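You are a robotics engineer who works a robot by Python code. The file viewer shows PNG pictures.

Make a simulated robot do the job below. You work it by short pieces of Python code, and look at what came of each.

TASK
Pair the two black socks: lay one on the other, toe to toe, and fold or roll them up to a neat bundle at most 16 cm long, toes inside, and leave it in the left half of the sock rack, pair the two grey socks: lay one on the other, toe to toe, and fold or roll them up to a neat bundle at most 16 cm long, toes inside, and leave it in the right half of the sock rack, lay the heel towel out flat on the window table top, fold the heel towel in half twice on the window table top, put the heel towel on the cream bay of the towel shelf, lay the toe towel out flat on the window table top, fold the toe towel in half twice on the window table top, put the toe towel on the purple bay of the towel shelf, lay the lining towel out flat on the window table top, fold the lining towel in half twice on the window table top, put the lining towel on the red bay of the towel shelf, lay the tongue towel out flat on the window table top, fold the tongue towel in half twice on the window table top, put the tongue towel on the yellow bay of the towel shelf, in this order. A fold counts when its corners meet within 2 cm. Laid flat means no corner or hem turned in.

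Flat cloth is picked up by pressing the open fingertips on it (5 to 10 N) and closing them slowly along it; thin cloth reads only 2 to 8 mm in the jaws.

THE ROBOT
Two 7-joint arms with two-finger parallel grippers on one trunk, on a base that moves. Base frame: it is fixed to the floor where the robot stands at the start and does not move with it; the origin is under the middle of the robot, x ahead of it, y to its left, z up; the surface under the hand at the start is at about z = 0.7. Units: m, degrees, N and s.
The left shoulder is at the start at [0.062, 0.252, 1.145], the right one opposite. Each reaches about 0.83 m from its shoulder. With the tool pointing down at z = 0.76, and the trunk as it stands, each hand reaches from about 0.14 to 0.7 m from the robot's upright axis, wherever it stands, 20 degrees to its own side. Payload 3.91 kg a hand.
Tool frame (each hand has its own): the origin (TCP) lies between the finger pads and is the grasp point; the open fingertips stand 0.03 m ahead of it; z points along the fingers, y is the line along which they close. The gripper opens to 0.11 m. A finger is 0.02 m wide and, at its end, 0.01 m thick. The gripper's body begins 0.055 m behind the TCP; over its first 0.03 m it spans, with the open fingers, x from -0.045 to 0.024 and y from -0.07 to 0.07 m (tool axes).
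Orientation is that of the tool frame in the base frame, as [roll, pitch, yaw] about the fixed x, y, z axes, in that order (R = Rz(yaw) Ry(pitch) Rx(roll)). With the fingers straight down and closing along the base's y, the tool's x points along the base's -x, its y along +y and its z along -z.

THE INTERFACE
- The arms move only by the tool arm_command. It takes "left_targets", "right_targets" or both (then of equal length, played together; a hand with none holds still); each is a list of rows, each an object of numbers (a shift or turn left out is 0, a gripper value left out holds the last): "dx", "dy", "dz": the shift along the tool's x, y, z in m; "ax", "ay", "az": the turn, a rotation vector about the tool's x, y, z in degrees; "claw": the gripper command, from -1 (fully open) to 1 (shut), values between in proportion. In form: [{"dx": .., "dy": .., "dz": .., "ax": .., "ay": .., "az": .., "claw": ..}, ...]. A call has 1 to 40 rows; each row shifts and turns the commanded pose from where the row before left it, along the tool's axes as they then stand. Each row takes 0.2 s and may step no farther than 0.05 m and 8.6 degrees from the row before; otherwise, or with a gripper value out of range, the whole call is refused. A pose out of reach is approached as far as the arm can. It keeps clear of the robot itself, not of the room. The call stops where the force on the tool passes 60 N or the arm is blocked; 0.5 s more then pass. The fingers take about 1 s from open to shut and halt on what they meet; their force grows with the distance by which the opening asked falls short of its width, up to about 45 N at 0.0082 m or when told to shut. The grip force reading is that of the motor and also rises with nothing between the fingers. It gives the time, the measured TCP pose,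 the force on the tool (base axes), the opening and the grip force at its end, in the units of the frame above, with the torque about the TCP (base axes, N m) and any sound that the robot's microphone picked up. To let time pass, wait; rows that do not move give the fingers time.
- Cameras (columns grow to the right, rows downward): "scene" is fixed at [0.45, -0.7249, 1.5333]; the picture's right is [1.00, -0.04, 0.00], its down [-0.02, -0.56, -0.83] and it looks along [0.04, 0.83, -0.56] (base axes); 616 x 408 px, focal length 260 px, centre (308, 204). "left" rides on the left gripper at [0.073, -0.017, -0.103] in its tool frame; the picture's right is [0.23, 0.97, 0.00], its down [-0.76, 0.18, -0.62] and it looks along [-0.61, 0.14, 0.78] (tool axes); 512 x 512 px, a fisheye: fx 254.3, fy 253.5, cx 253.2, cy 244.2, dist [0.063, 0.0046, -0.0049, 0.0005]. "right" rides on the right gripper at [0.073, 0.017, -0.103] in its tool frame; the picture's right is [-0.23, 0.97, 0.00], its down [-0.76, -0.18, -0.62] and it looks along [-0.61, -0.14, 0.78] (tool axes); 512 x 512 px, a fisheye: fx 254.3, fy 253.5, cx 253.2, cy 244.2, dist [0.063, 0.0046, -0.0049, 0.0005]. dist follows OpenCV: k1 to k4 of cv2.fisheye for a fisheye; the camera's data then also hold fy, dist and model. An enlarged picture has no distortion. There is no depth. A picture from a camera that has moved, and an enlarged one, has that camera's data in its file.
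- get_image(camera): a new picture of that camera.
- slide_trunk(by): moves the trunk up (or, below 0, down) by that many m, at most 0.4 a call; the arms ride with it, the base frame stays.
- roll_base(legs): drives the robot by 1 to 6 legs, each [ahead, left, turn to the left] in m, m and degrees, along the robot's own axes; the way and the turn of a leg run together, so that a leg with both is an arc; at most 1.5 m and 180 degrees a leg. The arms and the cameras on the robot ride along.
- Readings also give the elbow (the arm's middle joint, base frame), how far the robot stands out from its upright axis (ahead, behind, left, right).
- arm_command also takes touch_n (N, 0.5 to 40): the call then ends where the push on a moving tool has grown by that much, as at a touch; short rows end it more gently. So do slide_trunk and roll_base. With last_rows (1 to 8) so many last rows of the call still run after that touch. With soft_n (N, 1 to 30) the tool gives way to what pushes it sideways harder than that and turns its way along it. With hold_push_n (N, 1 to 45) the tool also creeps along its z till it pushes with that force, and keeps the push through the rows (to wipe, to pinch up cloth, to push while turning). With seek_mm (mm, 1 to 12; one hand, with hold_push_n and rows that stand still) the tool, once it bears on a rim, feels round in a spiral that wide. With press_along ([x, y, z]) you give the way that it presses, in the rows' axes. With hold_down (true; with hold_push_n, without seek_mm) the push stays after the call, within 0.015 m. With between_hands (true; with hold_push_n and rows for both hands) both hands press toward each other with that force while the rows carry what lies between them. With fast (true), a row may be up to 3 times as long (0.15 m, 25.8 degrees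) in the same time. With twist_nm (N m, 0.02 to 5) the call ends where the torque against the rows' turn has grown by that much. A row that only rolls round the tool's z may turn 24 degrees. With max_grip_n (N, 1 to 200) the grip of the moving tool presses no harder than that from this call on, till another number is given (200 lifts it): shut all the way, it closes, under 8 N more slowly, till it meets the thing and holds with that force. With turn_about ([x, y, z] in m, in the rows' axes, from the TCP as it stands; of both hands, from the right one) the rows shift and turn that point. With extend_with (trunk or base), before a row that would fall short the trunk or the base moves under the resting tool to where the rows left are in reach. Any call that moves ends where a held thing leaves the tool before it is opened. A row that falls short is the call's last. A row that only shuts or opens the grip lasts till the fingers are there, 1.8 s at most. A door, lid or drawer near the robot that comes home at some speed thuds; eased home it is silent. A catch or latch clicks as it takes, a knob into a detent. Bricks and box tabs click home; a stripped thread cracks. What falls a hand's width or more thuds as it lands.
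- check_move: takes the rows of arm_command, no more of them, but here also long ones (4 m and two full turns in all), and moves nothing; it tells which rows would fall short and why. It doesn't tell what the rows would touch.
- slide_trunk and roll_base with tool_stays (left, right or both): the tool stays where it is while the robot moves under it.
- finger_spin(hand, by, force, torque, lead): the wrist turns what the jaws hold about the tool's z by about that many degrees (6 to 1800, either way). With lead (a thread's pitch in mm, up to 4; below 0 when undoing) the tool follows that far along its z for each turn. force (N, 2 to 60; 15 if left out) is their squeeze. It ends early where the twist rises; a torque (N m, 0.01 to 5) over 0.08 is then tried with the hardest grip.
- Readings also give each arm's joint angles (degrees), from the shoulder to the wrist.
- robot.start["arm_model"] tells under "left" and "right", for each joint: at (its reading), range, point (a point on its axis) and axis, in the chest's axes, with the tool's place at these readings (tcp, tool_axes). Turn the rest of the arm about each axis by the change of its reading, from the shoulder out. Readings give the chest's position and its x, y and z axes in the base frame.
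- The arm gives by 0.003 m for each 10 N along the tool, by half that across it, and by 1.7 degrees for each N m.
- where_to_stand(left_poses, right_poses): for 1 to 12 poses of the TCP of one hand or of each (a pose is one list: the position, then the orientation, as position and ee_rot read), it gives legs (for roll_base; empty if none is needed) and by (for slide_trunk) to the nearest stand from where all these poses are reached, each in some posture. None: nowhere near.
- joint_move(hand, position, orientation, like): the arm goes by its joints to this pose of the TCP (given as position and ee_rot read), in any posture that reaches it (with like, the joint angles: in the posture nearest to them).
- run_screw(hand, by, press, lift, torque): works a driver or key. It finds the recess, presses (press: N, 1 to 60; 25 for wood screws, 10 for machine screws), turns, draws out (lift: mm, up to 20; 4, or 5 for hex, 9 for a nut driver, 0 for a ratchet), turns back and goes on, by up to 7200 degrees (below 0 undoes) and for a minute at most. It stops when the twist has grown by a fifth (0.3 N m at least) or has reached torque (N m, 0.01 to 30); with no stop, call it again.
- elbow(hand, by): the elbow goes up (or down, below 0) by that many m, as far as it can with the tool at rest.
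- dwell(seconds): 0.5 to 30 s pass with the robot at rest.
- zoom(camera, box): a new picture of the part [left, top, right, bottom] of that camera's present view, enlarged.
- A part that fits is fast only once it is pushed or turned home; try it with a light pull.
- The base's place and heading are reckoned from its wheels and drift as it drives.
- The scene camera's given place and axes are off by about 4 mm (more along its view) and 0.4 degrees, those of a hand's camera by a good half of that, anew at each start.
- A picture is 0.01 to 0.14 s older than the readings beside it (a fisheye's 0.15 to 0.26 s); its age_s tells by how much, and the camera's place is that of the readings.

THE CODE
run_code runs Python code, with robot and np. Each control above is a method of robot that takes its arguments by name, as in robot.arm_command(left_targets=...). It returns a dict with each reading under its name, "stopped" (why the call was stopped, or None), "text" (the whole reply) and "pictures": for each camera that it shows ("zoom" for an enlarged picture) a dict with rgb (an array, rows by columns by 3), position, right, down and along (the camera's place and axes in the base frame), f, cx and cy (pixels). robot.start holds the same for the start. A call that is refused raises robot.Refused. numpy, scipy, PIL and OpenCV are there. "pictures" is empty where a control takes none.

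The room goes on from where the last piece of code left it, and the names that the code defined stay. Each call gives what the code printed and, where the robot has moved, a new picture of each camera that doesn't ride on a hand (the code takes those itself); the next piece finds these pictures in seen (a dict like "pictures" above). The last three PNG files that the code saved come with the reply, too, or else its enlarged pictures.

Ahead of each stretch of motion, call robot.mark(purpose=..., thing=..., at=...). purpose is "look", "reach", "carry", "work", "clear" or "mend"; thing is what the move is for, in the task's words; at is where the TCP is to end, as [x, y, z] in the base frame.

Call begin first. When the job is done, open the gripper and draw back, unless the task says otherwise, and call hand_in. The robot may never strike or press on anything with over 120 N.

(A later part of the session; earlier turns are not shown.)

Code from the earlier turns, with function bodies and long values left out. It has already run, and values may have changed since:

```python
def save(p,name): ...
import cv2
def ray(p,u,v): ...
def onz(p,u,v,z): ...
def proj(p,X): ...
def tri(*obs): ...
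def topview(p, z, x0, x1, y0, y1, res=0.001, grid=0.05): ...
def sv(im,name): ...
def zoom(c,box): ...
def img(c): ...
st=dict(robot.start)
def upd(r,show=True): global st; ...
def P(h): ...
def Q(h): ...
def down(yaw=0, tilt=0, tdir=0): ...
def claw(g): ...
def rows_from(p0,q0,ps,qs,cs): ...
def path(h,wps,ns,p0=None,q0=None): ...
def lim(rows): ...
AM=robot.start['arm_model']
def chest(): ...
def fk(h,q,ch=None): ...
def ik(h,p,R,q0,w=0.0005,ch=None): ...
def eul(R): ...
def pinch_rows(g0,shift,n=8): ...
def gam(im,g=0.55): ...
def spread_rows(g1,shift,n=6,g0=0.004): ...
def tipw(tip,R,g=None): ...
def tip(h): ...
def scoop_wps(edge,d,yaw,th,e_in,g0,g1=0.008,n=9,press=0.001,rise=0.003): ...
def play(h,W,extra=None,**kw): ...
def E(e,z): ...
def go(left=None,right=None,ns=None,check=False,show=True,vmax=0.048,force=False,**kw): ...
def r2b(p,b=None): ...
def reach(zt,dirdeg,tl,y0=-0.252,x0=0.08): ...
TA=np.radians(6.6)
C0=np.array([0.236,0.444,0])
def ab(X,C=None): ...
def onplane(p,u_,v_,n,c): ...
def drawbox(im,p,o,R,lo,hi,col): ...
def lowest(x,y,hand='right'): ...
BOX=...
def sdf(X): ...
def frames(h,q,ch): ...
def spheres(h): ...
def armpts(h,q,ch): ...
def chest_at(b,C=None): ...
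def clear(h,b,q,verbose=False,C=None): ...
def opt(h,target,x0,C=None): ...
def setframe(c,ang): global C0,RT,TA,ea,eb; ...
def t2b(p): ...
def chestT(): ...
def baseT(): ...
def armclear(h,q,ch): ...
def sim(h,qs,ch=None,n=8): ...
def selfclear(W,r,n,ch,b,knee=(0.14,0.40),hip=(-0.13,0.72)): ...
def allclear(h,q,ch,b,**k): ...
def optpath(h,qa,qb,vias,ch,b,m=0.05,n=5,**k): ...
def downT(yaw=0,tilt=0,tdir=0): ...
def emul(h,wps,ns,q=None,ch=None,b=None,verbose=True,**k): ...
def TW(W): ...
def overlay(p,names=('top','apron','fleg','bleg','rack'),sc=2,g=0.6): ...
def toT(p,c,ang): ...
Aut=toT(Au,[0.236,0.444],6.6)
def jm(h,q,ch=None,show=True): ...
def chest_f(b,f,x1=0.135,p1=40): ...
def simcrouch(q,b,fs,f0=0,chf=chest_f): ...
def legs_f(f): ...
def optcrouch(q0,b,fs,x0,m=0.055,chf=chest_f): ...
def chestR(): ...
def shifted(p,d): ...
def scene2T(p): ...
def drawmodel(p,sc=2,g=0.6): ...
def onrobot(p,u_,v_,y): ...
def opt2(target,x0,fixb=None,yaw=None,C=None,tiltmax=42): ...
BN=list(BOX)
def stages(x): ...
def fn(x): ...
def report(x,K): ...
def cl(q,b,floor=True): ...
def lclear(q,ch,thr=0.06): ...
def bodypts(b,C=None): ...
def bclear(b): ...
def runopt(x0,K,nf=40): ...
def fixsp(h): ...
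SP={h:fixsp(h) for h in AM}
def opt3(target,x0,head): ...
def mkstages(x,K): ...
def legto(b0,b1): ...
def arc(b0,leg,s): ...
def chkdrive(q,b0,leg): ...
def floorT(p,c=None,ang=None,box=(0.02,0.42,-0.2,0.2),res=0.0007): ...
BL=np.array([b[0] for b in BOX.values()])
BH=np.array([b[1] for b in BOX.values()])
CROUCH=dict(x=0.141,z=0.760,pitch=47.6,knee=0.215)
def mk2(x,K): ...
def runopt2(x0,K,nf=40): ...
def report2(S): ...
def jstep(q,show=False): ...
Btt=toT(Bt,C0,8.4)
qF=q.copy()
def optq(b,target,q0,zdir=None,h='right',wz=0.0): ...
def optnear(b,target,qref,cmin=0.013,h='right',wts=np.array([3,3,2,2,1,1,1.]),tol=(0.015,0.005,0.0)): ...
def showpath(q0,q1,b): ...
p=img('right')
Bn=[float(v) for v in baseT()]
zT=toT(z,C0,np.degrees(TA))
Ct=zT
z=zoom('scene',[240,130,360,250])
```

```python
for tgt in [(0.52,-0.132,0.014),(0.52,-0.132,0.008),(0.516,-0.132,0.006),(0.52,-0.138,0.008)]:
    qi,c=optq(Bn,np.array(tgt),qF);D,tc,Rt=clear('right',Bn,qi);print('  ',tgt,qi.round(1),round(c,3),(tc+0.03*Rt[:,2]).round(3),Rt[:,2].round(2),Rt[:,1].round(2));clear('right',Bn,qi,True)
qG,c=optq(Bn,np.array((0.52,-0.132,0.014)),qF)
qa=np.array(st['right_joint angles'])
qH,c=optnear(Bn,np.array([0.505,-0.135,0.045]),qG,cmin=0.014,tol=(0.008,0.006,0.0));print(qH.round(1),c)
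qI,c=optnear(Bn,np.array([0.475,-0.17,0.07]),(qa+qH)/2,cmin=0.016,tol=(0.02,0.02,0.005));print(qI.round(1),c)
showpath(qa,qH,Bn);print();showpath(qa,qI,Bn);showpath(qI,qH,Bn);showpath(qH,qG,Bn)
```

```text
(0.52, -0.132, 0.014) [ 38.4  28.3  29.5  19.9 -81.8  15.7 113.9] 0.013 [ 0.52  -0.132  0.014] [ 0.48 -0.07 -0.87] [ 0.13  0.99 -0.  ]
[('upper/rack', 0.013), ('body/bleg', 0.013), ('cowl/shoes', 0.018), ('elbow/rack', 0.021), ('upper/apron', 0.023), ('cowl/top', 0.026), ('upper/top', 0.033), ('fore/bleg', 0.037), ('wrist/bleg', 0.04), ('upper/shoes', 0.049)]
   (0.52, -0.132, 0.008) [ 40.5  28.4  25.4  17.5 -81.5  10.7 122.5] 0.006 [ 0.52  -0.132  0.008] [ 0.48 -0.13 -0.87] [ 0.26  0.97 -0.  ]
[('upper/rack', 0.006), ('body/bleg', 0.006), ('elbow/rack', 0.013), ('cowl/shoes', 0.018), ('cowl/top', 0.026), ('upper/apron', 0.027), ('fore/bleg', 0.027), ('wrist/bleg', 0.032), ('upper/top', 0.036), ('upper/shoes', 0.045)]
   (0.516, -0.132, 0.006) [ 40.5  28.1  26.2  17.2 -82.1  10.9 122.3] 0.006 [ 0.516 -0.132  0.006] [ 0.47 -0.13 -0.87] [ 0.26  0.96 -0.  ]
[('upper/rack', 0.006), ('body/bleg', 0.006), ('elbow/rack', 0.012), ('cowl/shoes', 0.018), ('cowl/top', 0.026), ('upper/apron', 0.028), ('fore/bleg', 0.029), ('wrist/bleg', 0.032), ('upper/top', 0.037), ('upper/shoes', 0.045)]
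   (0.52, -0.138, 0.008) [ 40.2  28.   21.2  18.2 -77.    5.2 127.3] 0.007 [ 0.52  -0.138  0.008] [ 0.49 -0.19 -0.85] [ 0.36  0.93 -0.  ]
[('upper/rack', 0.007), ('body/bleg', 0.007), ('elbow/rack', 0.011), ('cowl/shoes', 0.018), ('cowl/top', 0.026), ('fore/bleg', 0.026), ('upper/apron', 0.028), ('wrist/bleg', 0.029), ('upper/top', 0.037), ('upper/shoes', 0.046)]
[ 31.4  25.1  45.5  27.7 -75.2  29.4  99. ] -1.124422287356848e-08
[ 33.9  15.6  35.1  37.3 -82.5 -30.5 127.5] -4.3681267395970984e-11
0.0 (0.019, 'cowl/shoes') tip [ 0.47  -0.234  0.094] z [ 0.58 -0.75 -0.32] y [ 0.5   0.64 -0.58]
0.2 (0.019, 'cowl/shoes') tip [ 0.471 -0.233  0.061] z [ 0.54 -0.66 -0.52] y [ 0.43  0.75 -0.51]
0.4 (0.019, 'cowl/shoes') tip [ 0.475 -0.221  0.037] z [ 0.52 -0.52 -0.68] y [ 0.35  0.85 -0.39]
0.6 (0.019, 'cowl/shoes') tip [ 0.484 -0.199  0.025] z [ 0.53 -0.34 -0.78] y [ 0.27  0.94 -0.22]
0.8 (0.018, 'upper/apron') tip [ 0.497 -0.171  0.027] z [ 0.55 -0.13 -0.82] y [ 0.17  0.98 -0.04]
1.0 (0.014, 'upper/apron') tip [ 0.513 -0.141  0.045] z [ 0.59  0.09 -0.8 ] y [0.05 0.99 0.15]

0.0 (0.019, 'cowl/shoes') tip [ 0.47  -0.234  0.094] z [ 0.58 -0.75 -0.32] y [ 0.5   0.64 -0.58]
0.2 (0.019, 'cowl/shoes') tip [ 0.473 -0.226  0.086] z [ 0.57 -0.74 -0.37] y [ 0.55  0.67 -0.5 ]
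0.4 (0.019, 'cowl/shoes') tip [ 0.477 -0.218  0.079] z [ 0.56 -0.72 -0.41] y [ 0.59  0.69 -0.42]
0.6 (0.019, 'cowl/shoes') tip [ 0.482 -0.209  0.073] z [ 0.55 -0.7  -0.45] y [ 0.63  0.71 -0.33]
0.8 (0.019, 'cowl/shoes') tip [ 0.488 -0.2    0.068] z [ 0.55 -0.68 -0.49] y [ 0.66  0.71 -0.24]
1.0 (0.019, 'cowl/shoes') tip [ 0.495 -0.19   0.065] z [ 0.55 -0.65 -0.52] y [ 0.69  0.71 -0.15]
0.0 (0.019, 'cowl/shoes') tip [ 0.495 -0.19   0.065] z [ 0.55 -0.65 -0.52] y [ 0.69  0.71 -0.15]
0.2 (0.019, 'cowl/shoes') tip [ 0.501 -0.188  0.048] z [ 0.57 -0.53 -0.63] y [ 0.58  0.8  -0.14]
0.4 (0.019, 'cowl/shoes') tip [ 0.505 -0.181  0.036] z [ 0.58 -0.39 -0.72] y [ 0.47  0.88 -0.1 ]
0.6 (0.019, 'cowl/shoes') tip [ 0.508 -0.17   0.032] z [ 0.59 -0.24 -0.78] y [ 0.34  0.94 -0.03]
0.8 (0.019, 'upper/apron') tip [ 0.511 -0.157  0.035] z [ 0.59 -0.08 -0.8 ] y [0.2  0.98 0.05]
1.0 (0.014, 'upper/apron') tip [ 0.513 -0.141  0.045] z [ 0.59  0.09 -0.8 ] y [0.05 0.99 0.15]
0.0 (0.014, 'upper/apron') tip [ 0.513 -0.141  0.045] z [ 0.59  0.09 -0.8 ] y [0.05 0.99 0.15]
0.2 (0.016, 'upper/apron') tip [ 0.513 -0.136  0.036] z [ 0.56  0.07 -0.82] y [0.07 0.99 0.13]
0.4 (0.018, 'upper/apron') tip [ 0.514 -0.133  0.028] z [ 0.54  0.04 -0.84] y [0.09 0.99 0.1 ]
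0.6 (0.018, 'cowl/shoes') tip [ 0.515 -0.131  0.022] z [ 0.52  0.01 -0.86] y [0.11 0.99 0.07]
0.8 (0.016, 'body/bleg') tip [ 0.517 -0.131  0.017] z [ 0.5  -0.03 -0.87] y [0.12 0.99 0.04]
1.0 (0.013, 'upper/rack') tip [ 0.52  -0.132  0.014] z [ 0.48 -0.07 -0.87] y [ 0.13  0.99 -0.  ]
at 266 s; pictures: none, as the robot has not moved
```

```python
robot.mark(purpose="reach",thing="heel towel",at=[float(v) for v in t2b(np.array([0.505,-0.13,0.04]))])
r=jstep(qH)
p=img('right'); sv(overlay(p,names=('bleg','wall')),'a.png')
Dt=toT(p,C0,np.degrees(TA))
```

```text
planned (0.013, 'upper/apron') | now [ 32.1  25.6  45.4  25.8 -73.4  29.8  96.9] dq [ 0.7  0.5 -0.1 -1.9  1.8  0.4 -2.1] (0.013, 'upper/apron') tcpT [ 0.493 -0.146  0.067] err [ 0.0008 -0.0008 -0.0013] F [0.5, -0.2, 0.3] None 268.2
at 268 s; pictures: scene, a.png
```

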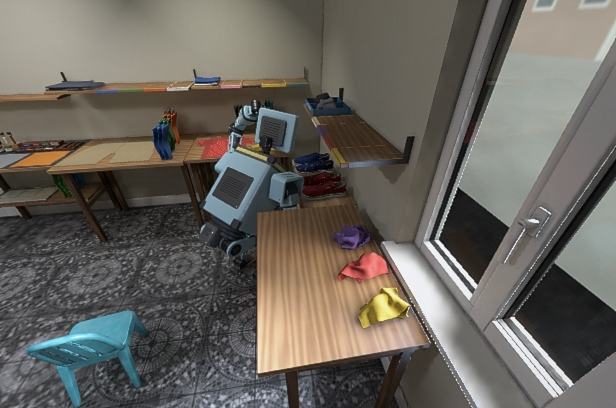

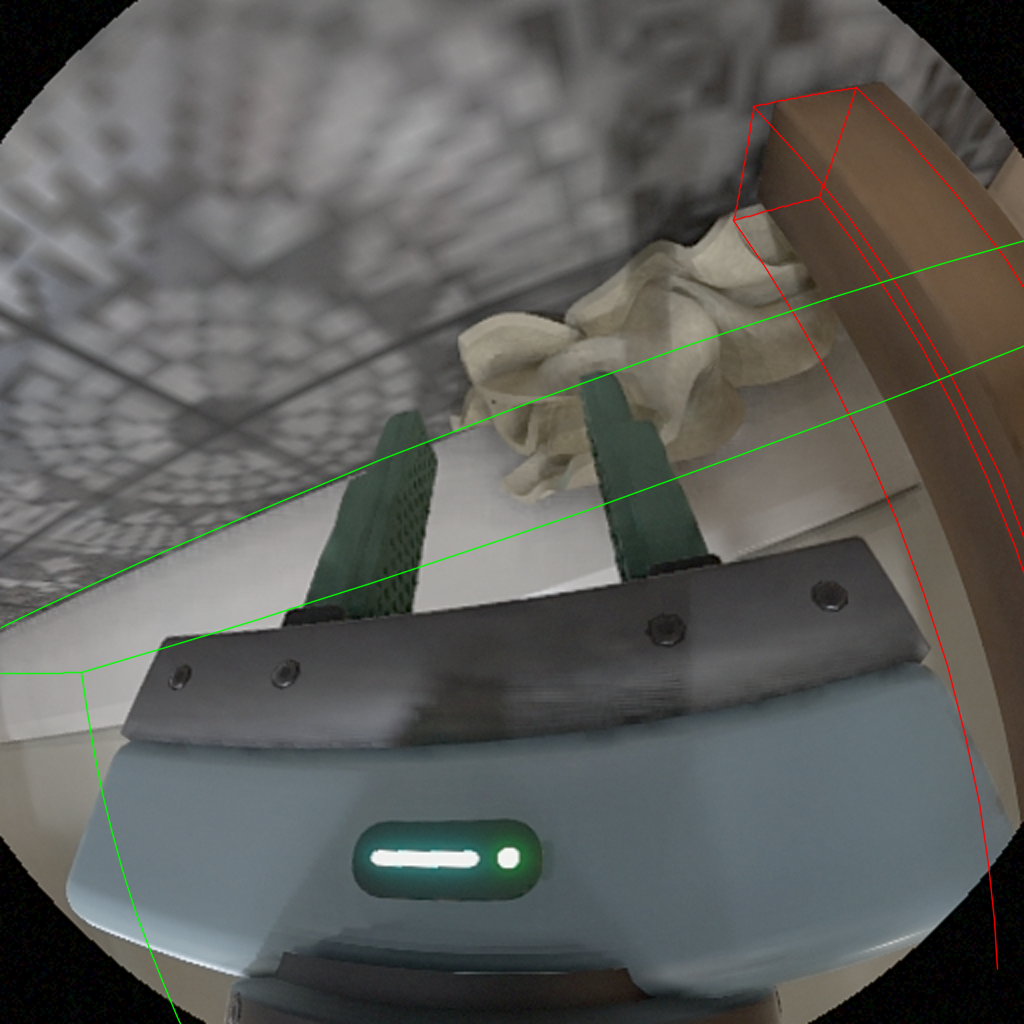

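```python
z=zoom('right',[200,70,430,300]); Dz=toT(z,C0,np.degrees(TA)); 
im=cv2.resize(gam(z['rgb'],0.7),None,fx=2,fy=2,interpolation=cv2.INTER_CUBIC)
for a_ in np.arange(0.50,0.611,0.02):
    for b_ in np.arange(-0.18,-0.03,0.02):
        uv=proj(Dz,np.array([a_,b_,0.0]))*2;cv2.drawMarker(im,(int(uv[0]),int(uv[1])),(255,0,0) if abs(b_+0.12)>0.001 and abs(a_-0.52)>0.001 else (0,0,255),markerSize=6)
sv(im,'a.png');print(Dz['position'])
for uv in [(388,52),(430,43),(380,102)]: print('leg',onz(Dt,*uv,0))
```

```text
[ 0.37231599 -0.126173    0.1122    ]
leg [ 4.70052220e-01 -3.40022661e-02 -1.38777878e-17]
leg [ 0.46874379 -0.00240378  0.        ]
leg [ 0.51417585 -0.03165101  0.        ]
at 268 s; pictures: a.png
```

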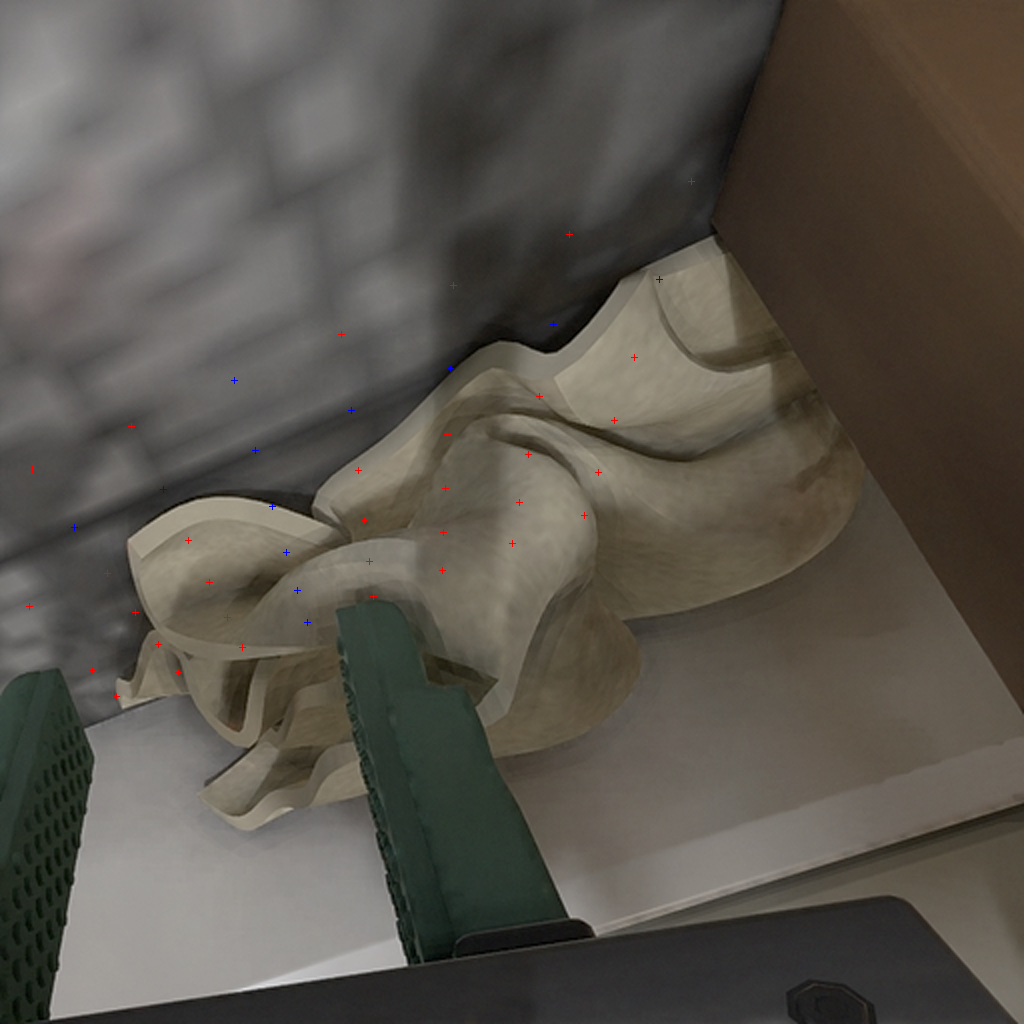

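```python
BL[3,1]=-0.034;BOX['bleg']=(tuple(BL[3]),tuple(BH[3]))
print(chestR(), chestT()[0], chest_at(Bn)[0], st['trunk travel left (down, up)'])
qa=np.array(st['right_joint angles'])
for tgt in [(0.535,-0.125,0.016),(0.535,-0.125,0.012),(0.54,-0.125,0.014),(0.53,-0.125,0.010),(0.535,-0.118,0.014)]:
    qi,c=optq(Bn,np.array(tgt),qF);D,tc,Rt=clear('right',Bn,qi);print('  ',tgt,qi.round(1),round(c,3),(tc+0.03*Rt[:,2]).round(3),Rt[:,2].round(2),Rt[:,1].round(2));clear('right',Bn,qi,True)
J,X,r_,n=SP['right'];print([(n[i],J[i],np.round(X[i],3).tolist(),r_[i]) for i in range(len(n)) if n[i] in('upper','elbow','body')])
```

```text
(array([0.139, 0.001, 0.76 ]), array([ 0. , 47.6, -0.1])) [-0.00689665  0.30889075  0.7596    ] [-0.00512481  0.30976382  0.76      ] [-0.006, 0.508]
   (0.535, -0.125, 0.016) [ 39.5  28.2  26.2  20.9 -82.   11.4 120. ] 0.01 [ 0.535 -0.125  0.016] [ 0.51 -0.1  -0.85] [ 0.2   0.98 -0.  ]
[('upper/rack', 0.01), ('body/bleg', 0.01), ('elbow/rack', 0.016), ('cowl/shoes', 0.018), ('cowl/top', 0.026), ('upper/apron', 0.026), ('fore/bleg', 0.026), ('wrist/bleg', 0.034), ('upper/top', 0.035), ('upper/shoes', 0.047)]
   (0.535, -0.125, 0.012) [ 40.7  28.6  19.9  19.3 -77.7   6.7 125.6] 0.005 [ 0.535 -0.125  0.012] [ 0.51 -0.15 -0.85] [0.29 0.96 0.  ]
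[('upper/rack', 0.005), ('body/bleg', 0.005), ('elbow/rack', 0.011), ('cowl/shoes', 0.018), ('fore/bleg', 0.019), ('cowl/top', 0.026), ('wrist/bleg', 0.026), ('upper/apron', 0.028), ('upper/top', 0.036), ('upper/shoes', 0.044)]
   (0.54, -0.125, 0.014) [ 41.   28.8  18.5  19.4 -77.8   5.6 127.7] 0.004 [ 0.54  -0.125  0.014] [ 0.51 -0.16 -0.84] [ 0.31  0.95 -0.  ]
[('upper/rack', 0.004), ('body/bleg', 0.004), ('elbow/rack', 0.011), ('fore/bleg', 0.015), ('cowl/shoes', 0.018), ('wrist/bleg', 0.023), ('cowl/top', 0.026), ('upper/apron', 0.028), ('upper/top', 0.036), ('upper/shoes', 0.044), ('cam/bleg', 0.045), ('finger/bleg', 0.049)]
   (0.53, -0.125, 0.01) [ 40.5  28.3  21.5  19.3 -79.9   7.9 125.5] 0.006 [ 0.53  -0.125  0.01 ] [ 0.5  -0.14 -0.86] [ 0.28  0.96 -0.  ]
[('upper/rack', 0.006), ('body/bleg', 0.006), ('elbow/rack', 0.012), ('cowl/shoes', 0.018), ('fore/bleg', 0.023), ('cowl/top', 0.026), ('upper/apron', 0.028), ('wrist/bleg', 0.029), ('upper/top', 0.037), ('upper/shoes', 0.045)]
   (0.535, -0.118, 0.014) [ 40.6  28.9  25.9  19.1 -82.8  14.1 117.5] 0.006 [ 0.535 -0.118  0.014] [ 0.49 -0.07 -0.87] [ 0.14  0.99 -0.  ]
[('upper/rack', 0.006), ('body/bleg', 0.006), ('elbow/rack', 0.014), ('cowl/shoes', 0.018), ('fore/bleg', 0.023), ('cowl/top', 0.026), ('upper/apron', 0.026), ('wrist/bleg', 0.032), ('upper/top', 0.035), ('upper/shoes', 0.045), ('finger/bleg', 0.048)]
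[('upper', np.int64(2), [0.038, -0.271, 0.096], np.float64(0.048)), ('upper', np.int64(2), [0.045, -0.273, 0.135], np.float64(0.048)), ('upper', np.int64(2), [0.052, -0.276, 0.173], np.float64(0.048)), ('upper', np.int64(2), [0.058, -0.278, 0.212], np.float64(0.048)), ('upper', np.int64(2), [0.065, -0.281, 0.25], np.float64(0.048)), ('upper', np.int64(2), [0.072, -0.283, 0.289], np.float64(0.048)), ('upper', np.int64(2), [0.079, -0.285, 0.327], np.float64(0.048)), ('elbow', np.int64(2), [0.099, -0.285, 0.324], np.float64(0.058)), ('elbow', np.int64(2), [0.06, -0.286, 0.331], np.float64(0.058)), ('body', np.int64(6), [0.184, -0.09, 0.419], np.float64(0.018)), ('body', np.int64(6), [0.184, -0.038, 0.419], np.float64(0.018)), ('body', np.int64(6), [0.184, 0.014, 0.419], np.float64(0.018)), ('body', np.int64(6), [0.15, -0.09, 0.402], np.float64(0.018)), ('body', np.int64(6), [0.15, -0.038, 0.402], np.float64(0.018)), ('body', np.int64(6), [0.15, 0.014, 0.403], np.float64(0.018))]
at 268 s; pictures: none, as the robot has not moved
```

```python
qG,c=optq(Bn,np.array((0.536,-0.128,0.016)),qF);print(qG.round(1),c)
showpath(qa,qG,Bn)
robot.mark(purpose="reach",thing="heel towel",at=[float(v) for v in t2b(np.array([0.521,-0.125,0.041]))])
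r=jstep(qG)
print(ab(tip('right')))
z=zoom('right',[170,70,400,300]); Dz=toT(z,C0,np.degrees(TA)); 
sv(cv2.resize(gam(z['rgb'],0.7),None,fx=2,fy=2,interpolation=cv2.INTER_CUBIC),'a.png')
p=img('right'); sv(overlay(p,names=('bleg','wall')),'b.png')
```

```text
[ 39.3  28.5  22.3  21.  -78.    8.3 122.6] 0.009869482718392723
0.0 (0.014, 'upper/apron') tip [ 0.512 -0.141  0.043] z [ 0.59  0.09 -0.8 ] y [0.06 0.99 0.15]
0.2 (0.017, 'upper/apron') tip [ 0.515 -0.136  0.033] z [ 0.56  0.05 -0.82] y [0.1  0.99 0.13]
0.4 (0.018, 'cowl/shoes') tip [ 0.519 -0.132  0.025] z [ 0.54  0.01 -0.84] y [0.14 0.98 0.1 ]
0.6 (0.018, 'cowl/shoes') tip [ 0.523 -0.129  0.02 ] z [ 0.52 -0.04 -0.85] y [0.18 0.98 0.07]
0.8 (0.014, 'upper/rack') tip [ 0.529 -0.128  0.017] z [ 0.52 -0.08 -0.85] y [0.22 0.98 0.04]
1.0 (0.01, 'upper/rack') tip [ 0.536 -0.128  0.016] z [ 0.52 -0.13 -0.85] y [ 0.25  0.97 -0.  ]
planned (0.012, 'body/bleg') | now [ 41.   27.3  31.9  19.1 -84.   10.6 118.3] dq [ 1.7 -1.2  9.6 -1.9 -6.   2.3 -4.3] (0.008, 'upper/rack') tcpT [ 0.518 -0.126  0.042] err [-0.0002 -0.0005  0.0008] F [-1.8, 0.1, 2.0] None 269.6
[ 0.533 -0.13   0.016]
at 270 s; pictures: scene, a.png, b.png
```

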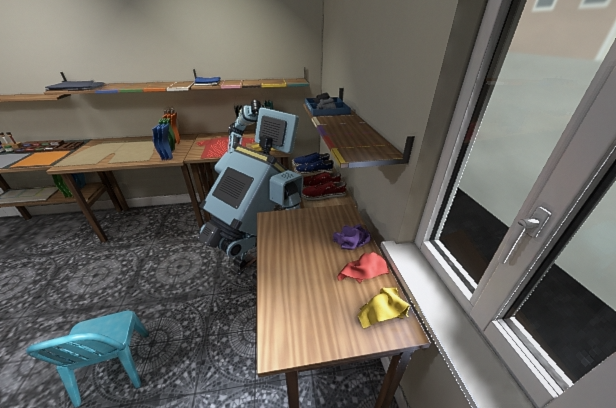

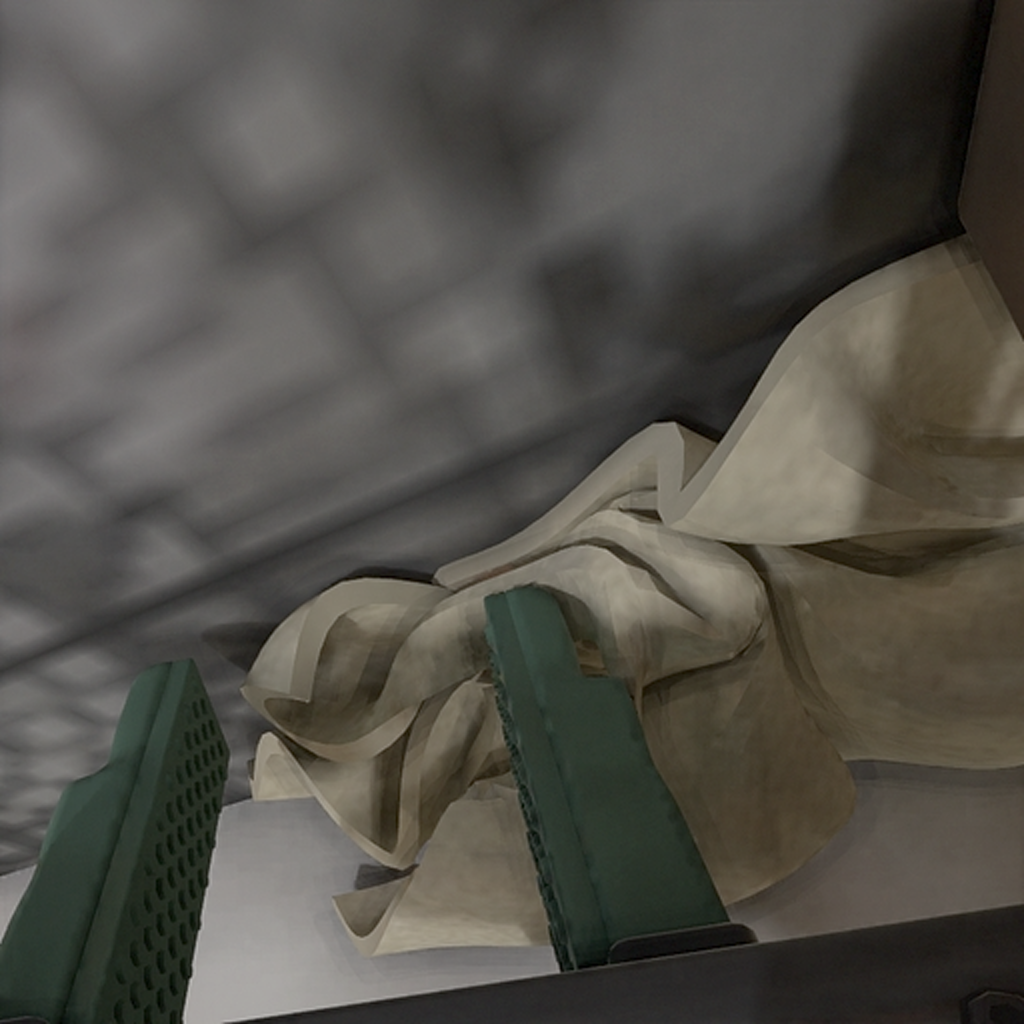

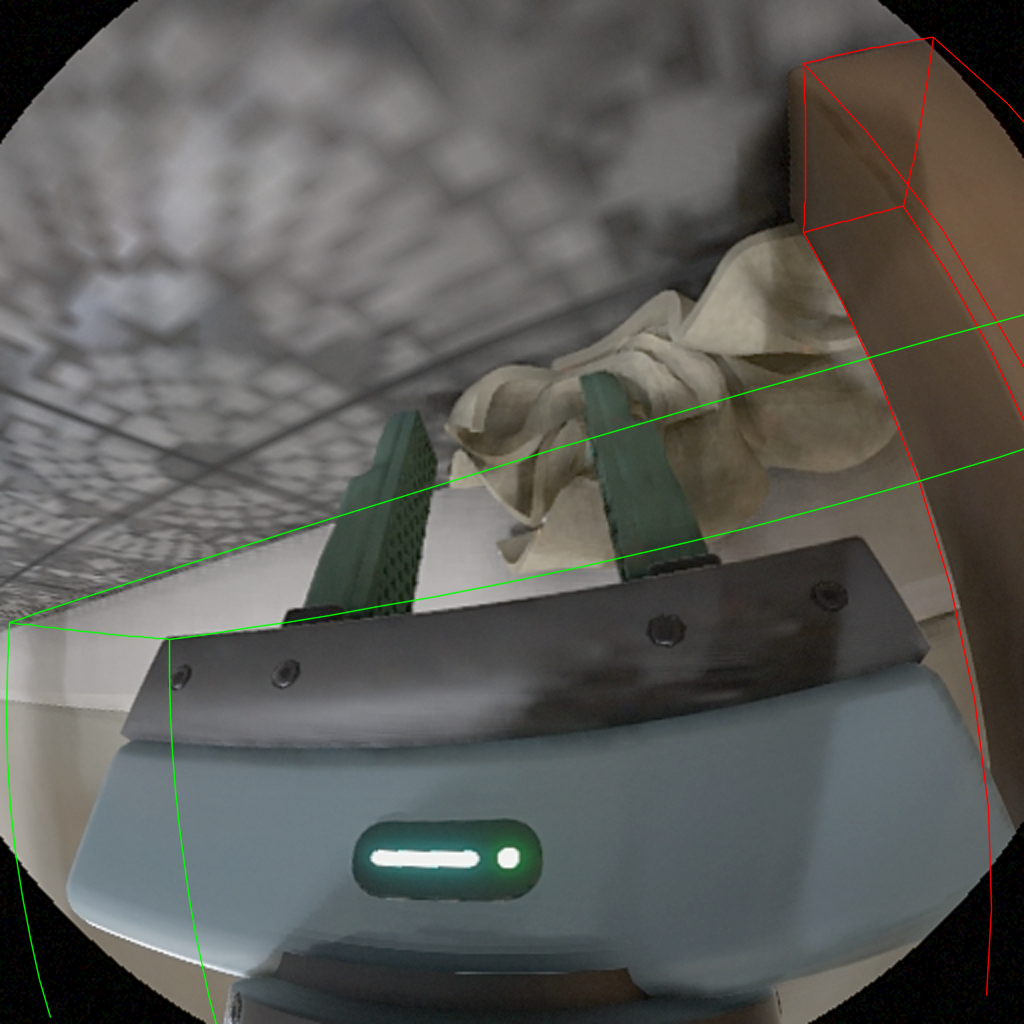

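```python
robot.mark(purpose="work",thing="heel towel",at=[float(v) for v in P('right')])
rows=[dict(claw=claw(0.045))]*3+pinch_rows(0.045,0,8)
r=upd(robot.arm_command(right_targets=rows,hold_push_n=6),False)
print(r['stopped'],st['right_finger_gap'],st['right_gripper_force'],st['right_force'],st['right_joint angles'],ab(tip('right')),armclear('right',st['right_joint angles'],chestT())[:2])
z=zoom('right',[170,70,400,300]); 
sv(cv2.resize(gam(z['rgb'],0.7),None,fx=2,fy=2,interpolation=cv2.INTER_CUBIC),'a.png')
```

```text
None 0.0327 0.6 [0.3, 0.3, 1.9] [44.5, 28.0, 38.3, 13.4, -79.1, 12.0, 104.9] [ 0.534 -0.13   0.013] (-0.002, 'upper/rack')
at 271 s; pictures: scene, a.png
```

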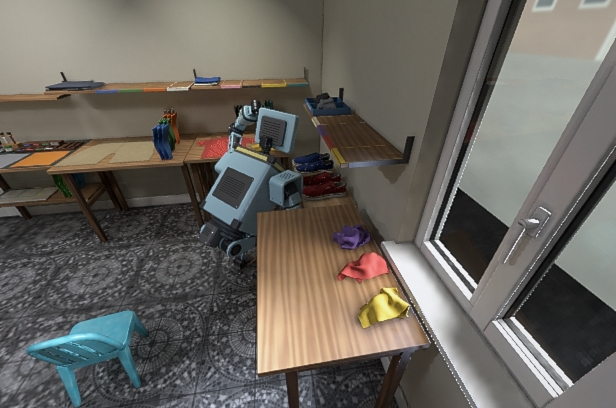

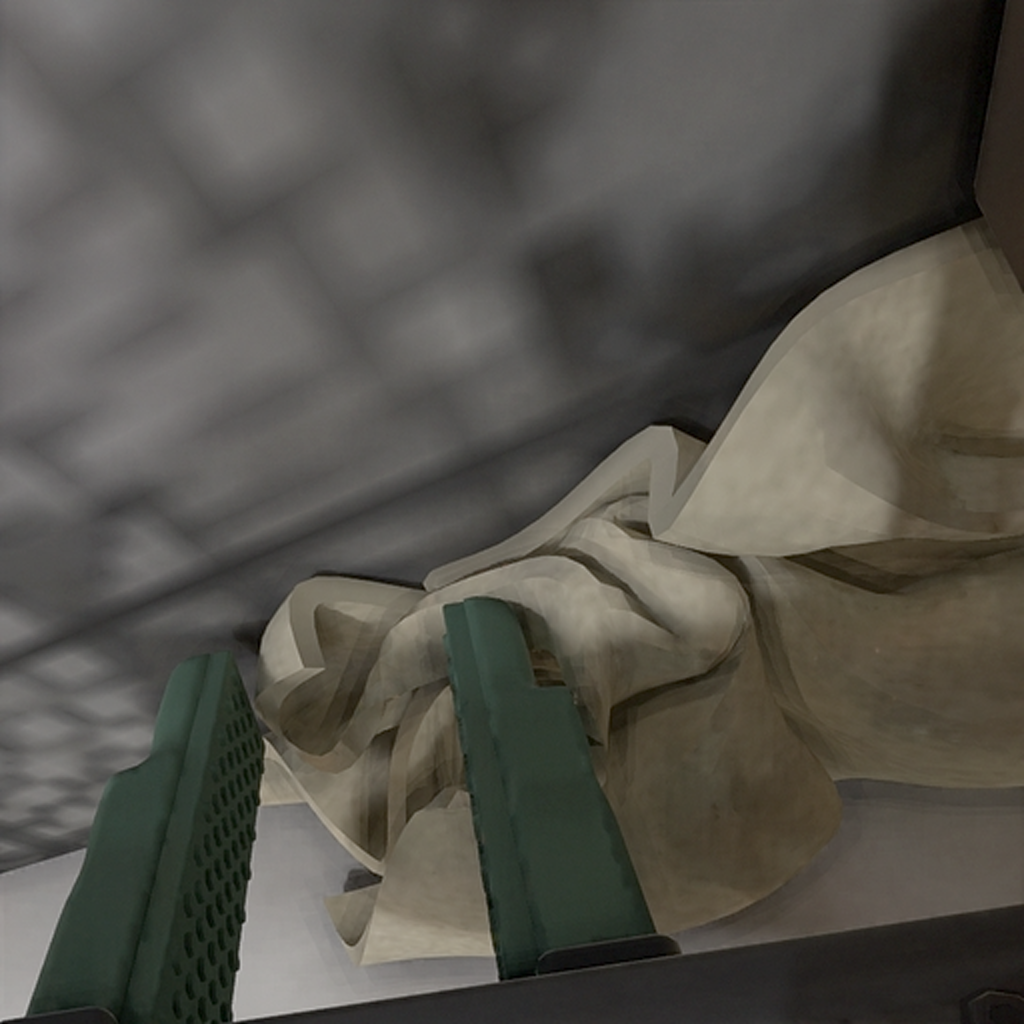

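```python
print(r['text'][-500:])
rows=pinch_rows(0.0327,0,5)
r=upd(robot.arm_command(right_targets=rows),False)
print(r['stopped'],st['right_finger_gap'],st['right_gripper_force'],st['right_force'],st['right_joint angles'],ab(tip('right')),armclear('right',st['right_joint angles'],chestT())[:2])
z=zoom('right',[170,70,400,300]); 
sv(cv2.resize(gam(z['rgb'],0.7),None,fx=2,fy=2,interpolation=cv2.INTER_CUBIC),'a.png')
```

```text
lbow: [0.5268, 0.5032, 0.4581]
right hand out of reach, approached as far as the arm can: row 5 (row 5: the arm is stretched; short by 0.0 m and 0.0 degrees)
right joints allow a turn about the tool's z of: [80.0, -280.0]
trunk travel left (down, up): [-0.006, 0.508]
robot x, y, heading: [0.0977, 0.645, 50.9]
stands out: [0.577, 0.309, 0.534, 0.71]
chest position: [0.1849, 0.7534, 0.7596]
chest axes: [[0.4256, 0.5223, -0.7389], [-0.7754, 0.6315, -0.0002], [0.4666, 0.573, 0.6738]]
stops so far: 2
stopped in row 1 (right hand): the arm was blocked; the commanded pose is now the measured one 0.0247 0.0 [0.2, 1.0, 1.1] [45.0, 28.0, 40.7, 12.4, -79.0, 12.4, 102.0] [ 0.535 -0.13   0.013] (-0.003, 'upper/rack')
at 272 s; pictures: scene, a.png
```

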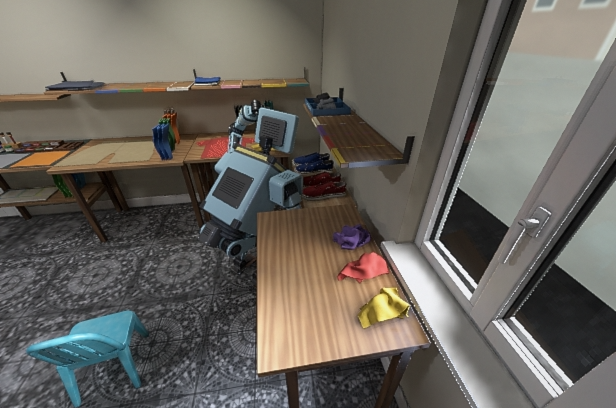

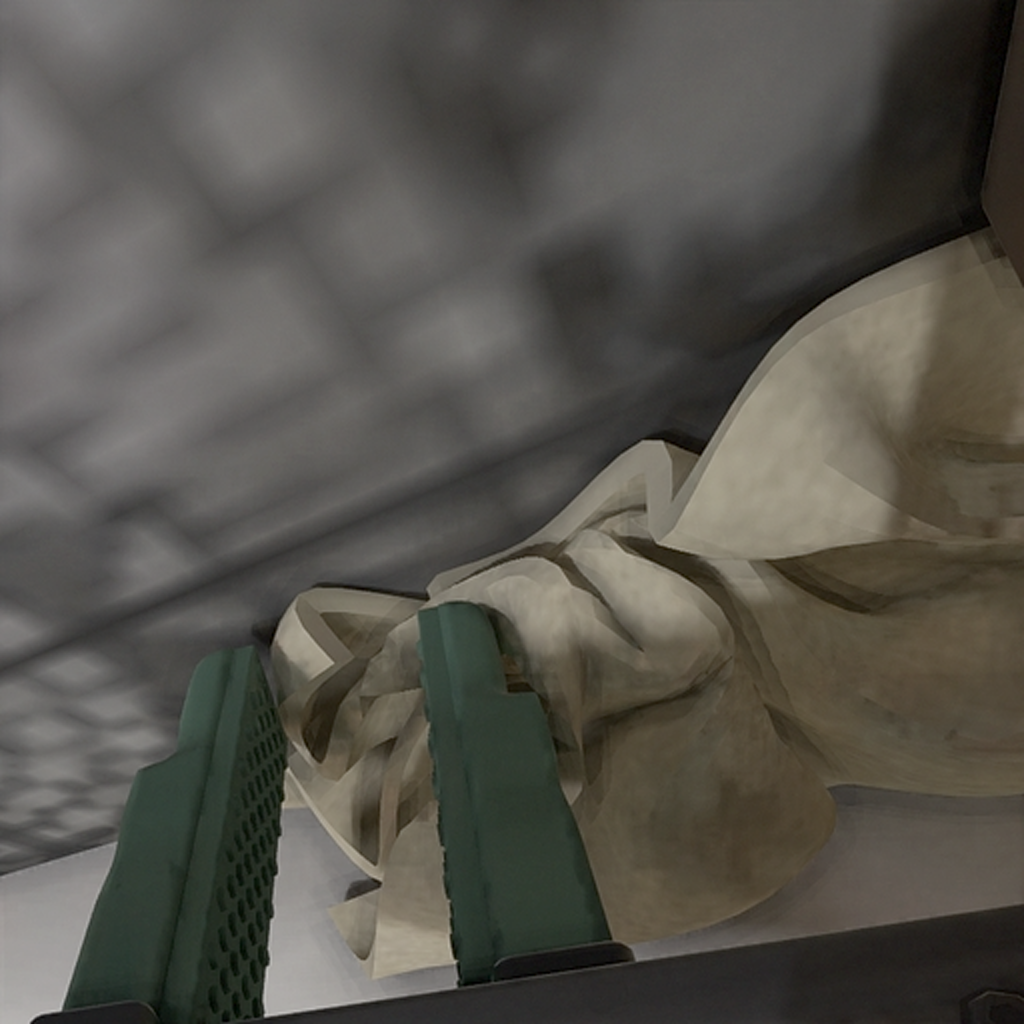

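```python
r=upd(robot.arm_command(right_targets=[dict(claw=1.0)]),False)
print(r['stopped'],st['right_finger_gap'],st['right_gripper_force'],st['right_force'],st['right_joint angles'],ab(tip('right')),armclear('right',st['right_joint angles'],chestT())[:2])
z=zoom('right',[170,70,400,300]); 
sv(cv2.resize(gam(z['rgb'],0.7),None,fx=2,fy=2,interpolation=cv2.INTER_CUBIC),'a.png')
z=zoom('scene',[270,140,360,220]); sv(gam(z['rgb'],0.7),'b.png')
```

```text
None 0.0026 45.1 [0.0, -0.7, 0.4] [44.5, 27.8, 40.1, 13.2, -79.3, 12.5, 103.3] [ 0.534 -0.13   0.014] (-0.002, 'upper/rack')
at 273 s; pictures: scene, a.png, b.png
```

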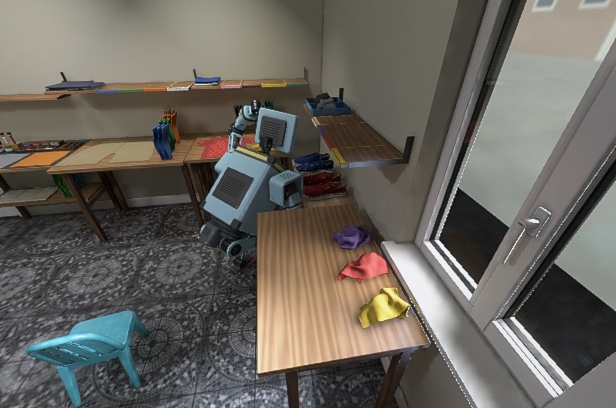

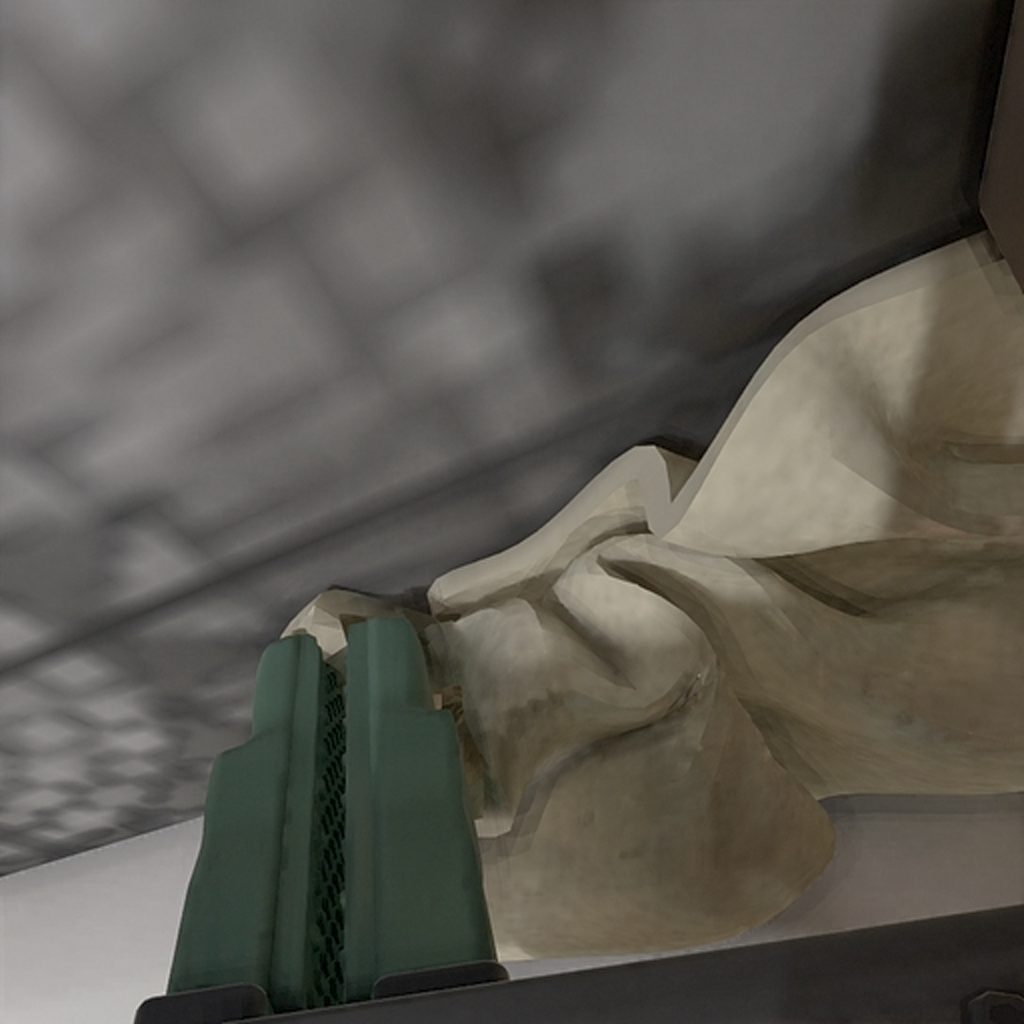

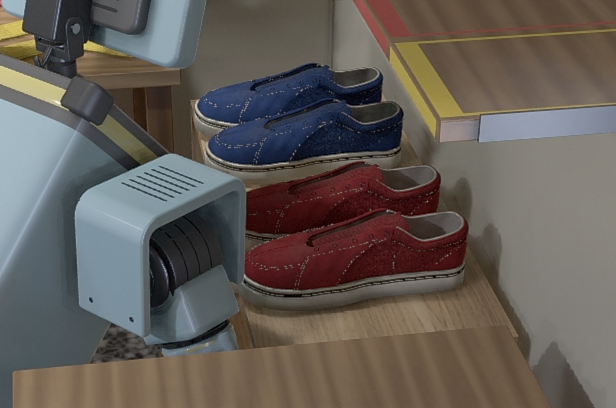

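```python
qa=np.array(st['right_joint angles'])
q1,c=optnear(Bn,np.array([0.46,-0.17,0.025]),np.array([34,20,32,30,-85,-10,115.]),cmin=0.018,tol=(0.01,0.01,0.003));print(q1.round(1),c)
showpath(qa,q1,Bn)
```

```text
[ 32.3  17.8  33.4  32.2 -79.7 -14.9 122.9] -1.3876072790797169e-10
0.0 (-0.004, 'upper/rack') tip [ 0.535 -0.128  0.013] z [ 0.52 -0.13 -0.85] y [0.25 0.97 0.  ]
0.2 (0.003, 'upper/rack') tip [ 0.523 -0.143  0.011] z [ 0.52 -0.21 -0.83] y [ 0.31  0.95 -0.05]
0.4 (0.005, 'elbow/rack') tip [ 0.51  -0.155  0.011] z [ 0.52 -0.28 -0.81] y [ 0.37  0.93 -0.09]
0.6 (0.012, 'elbow/rack') tip [ 0.497 -0.165  0.013] z [ 0.52 -0.35 -0.78] y [ 0.42  0.9  -0.12]
0.8 (0.019, 'cowl/shoes') tip [ 0.484 -0.173  0.016] z [ 0.53 -0.41 -0.74] y [ 0.48  0.87 -0.14]
1.0 (0.019, 'cowl/shoes') tip [ 0.47  -0.18   0.022] z [ 0.53 -0.47 -0.7 ] y [ 0.54  0.83 -0.15]
at 273 s; pictures: none, as the robot has not moved
```

```python
robot.mark(purpose="carry",thing="heel towel",at=[float(v) for v in t2b(np.array([0.454,-0.166,0.043]))])
r=jstep(q1)
print(st['right_finger_gap'],st['right_gripper_force'])
p=img('right'); sv(overlay(p,names=('bleg',)),'b.png')
```

```text
Traceback (most recent call last):
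  File "code171", line 2, in <module>
    r=jstep(q1)
  File "code147", line 6, in jstep
    r=jm('right',q,show=show)
  File "code117", line 4, in jm
    return upd(robot.joint_move(hand=h,position=[float(x) for x in p],orientation=eul(R_),like=[float(x) for x in q]),show)
               ~~~~~~~~~~~~~~~~^^^^^^^^^^^^^^^^^^^^^^^^^^^^^^^^^^^^^^^^^^^^^^^^^^^^^^^^^^^^^^^^^^^^^^^^^^^^^^^^^^^^^^
Refused: it found no way there; nothing moved
at 273 s; pictures: scene
```

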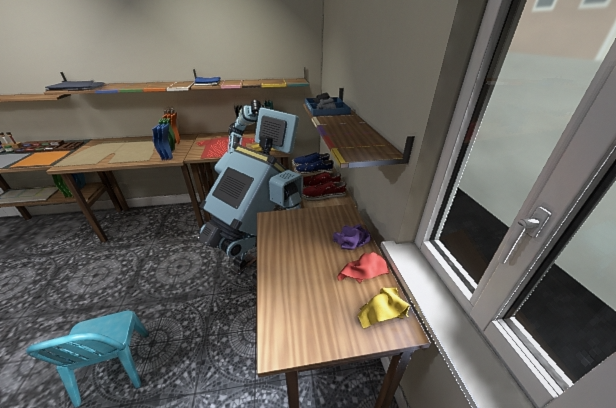

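```python
d=t2b(np.array([-0.02,-0.012,0.004]))-t2b(np.zeros(3))
qq,e=ik('right',P('right')+d,Q('right'),qa);print(qq,e,armclear('right',qq,chestT())[:2])
r=go(right=[(P('right')+d,Q('right'),None)],ns=[3],show=False)
print(r['stopped'],st['right_finger_gap'],st['right_gripper_force'],st['right_force'],st['right_joint angles'],ab(tip('right')),armclear('right',st['right_joint angles'],chestT())[:2])
p=img('right'); sv(overlay(p,names=('bleg',)),'b.png')
```

```text
[ 34.5  25.7  30.3  27.3 -90.5  10.3 129.6] 0.0 (0.02, 'cowl/shoes')
None 0.0026 45.3 [0.4, 0.0, -0.2] [34.1, 26.2, 27.6, 27.5, -89.2, 9.5, 131.2] [ 0.513 -0.141  0.018] (0.019, 'upper/apron')
at 274 s; pictures: scene, b.png
```

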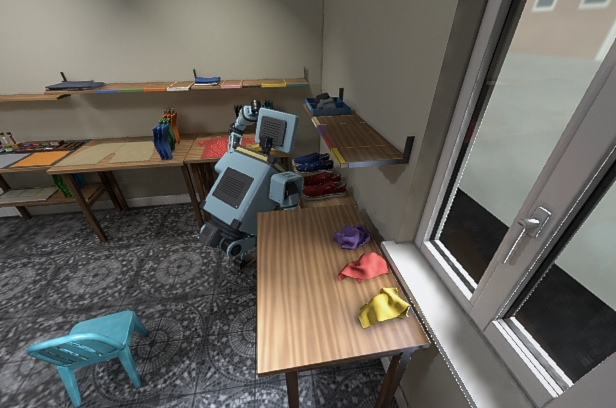

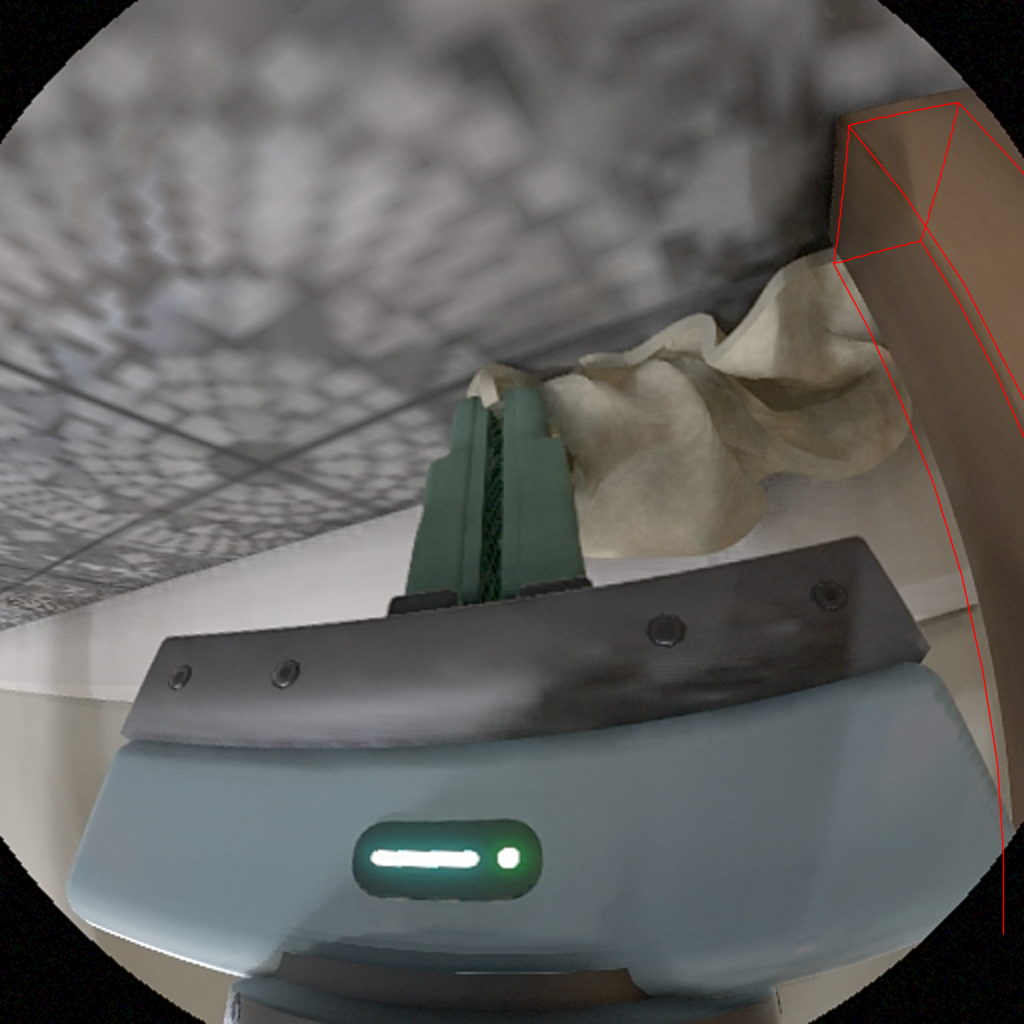

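```python
qa=np.array(st['right_joint angles']);qO=np.array([33.8,18.8,27.8,27,-94,-44,121.7])
showpath(qa,qO,Bn)
r=jstep(qO)
print(st['right_finger_gap'],st['right_gripper_force'])
p=img('right'); sv(overlay(p,names=('bleg',)),'b.png')
```

```text
0.0 (0.019, 'cowl/shoes') tip [ 0.516 -0.14   0.018] z [ 0.52 -0.13 -0.85] y [0.25 0.97 0.  ]
0.2 (0.019, 'cowl/shoes') tip [ 0.513 -0.165  0.023] z [ 0.56 -0.28 -0.78] y [ 0.29  0.95 -0.13]
0.4 (0.019, 'cowl/shoes') tip [ 0.507 -0.188  0.034] z [ 0.58 -0.42 -0.7 ] y [ 0.34  0.9  -0.26]
0.6 (0.019, 'cowl/shoes') tip [ 0.498 -0.207  0.05 ] z [ 0.59 -0.55 -0.59] y [ 0.39  0.84 -0.38]
0.8 (0.019, 'cowl/shoes') tip [ 0.486 -0.223  0.071] z [ 0.59 -0.66 -0.46] y [ 0.45  0.75 -0.49]
1.0 (0.019, 'cowl/shoes') tip [ 0.471 -0.233  0.095] z [ 0.58 -0.75 -0.32] y [ 0.5   0.64 -0.58]
planned (0.02, 'cowl/shoes') | now [ 34.2  18.7  29.   26.3 -95.7 -43.5 122.4] dq [ 0.4 -0.1  1.2 -0.7 -1.7  0.5  0.7] (0.02, 'cowl/shoes') tcpT [ 0.451 -0.213  0.102] err [ 0.0001 -0.0001 -0.0008] F [-1.0, -0.4, 0.2] None 276.2
0.0026 45.0
at 276 s; pictures: scene, b.png
```

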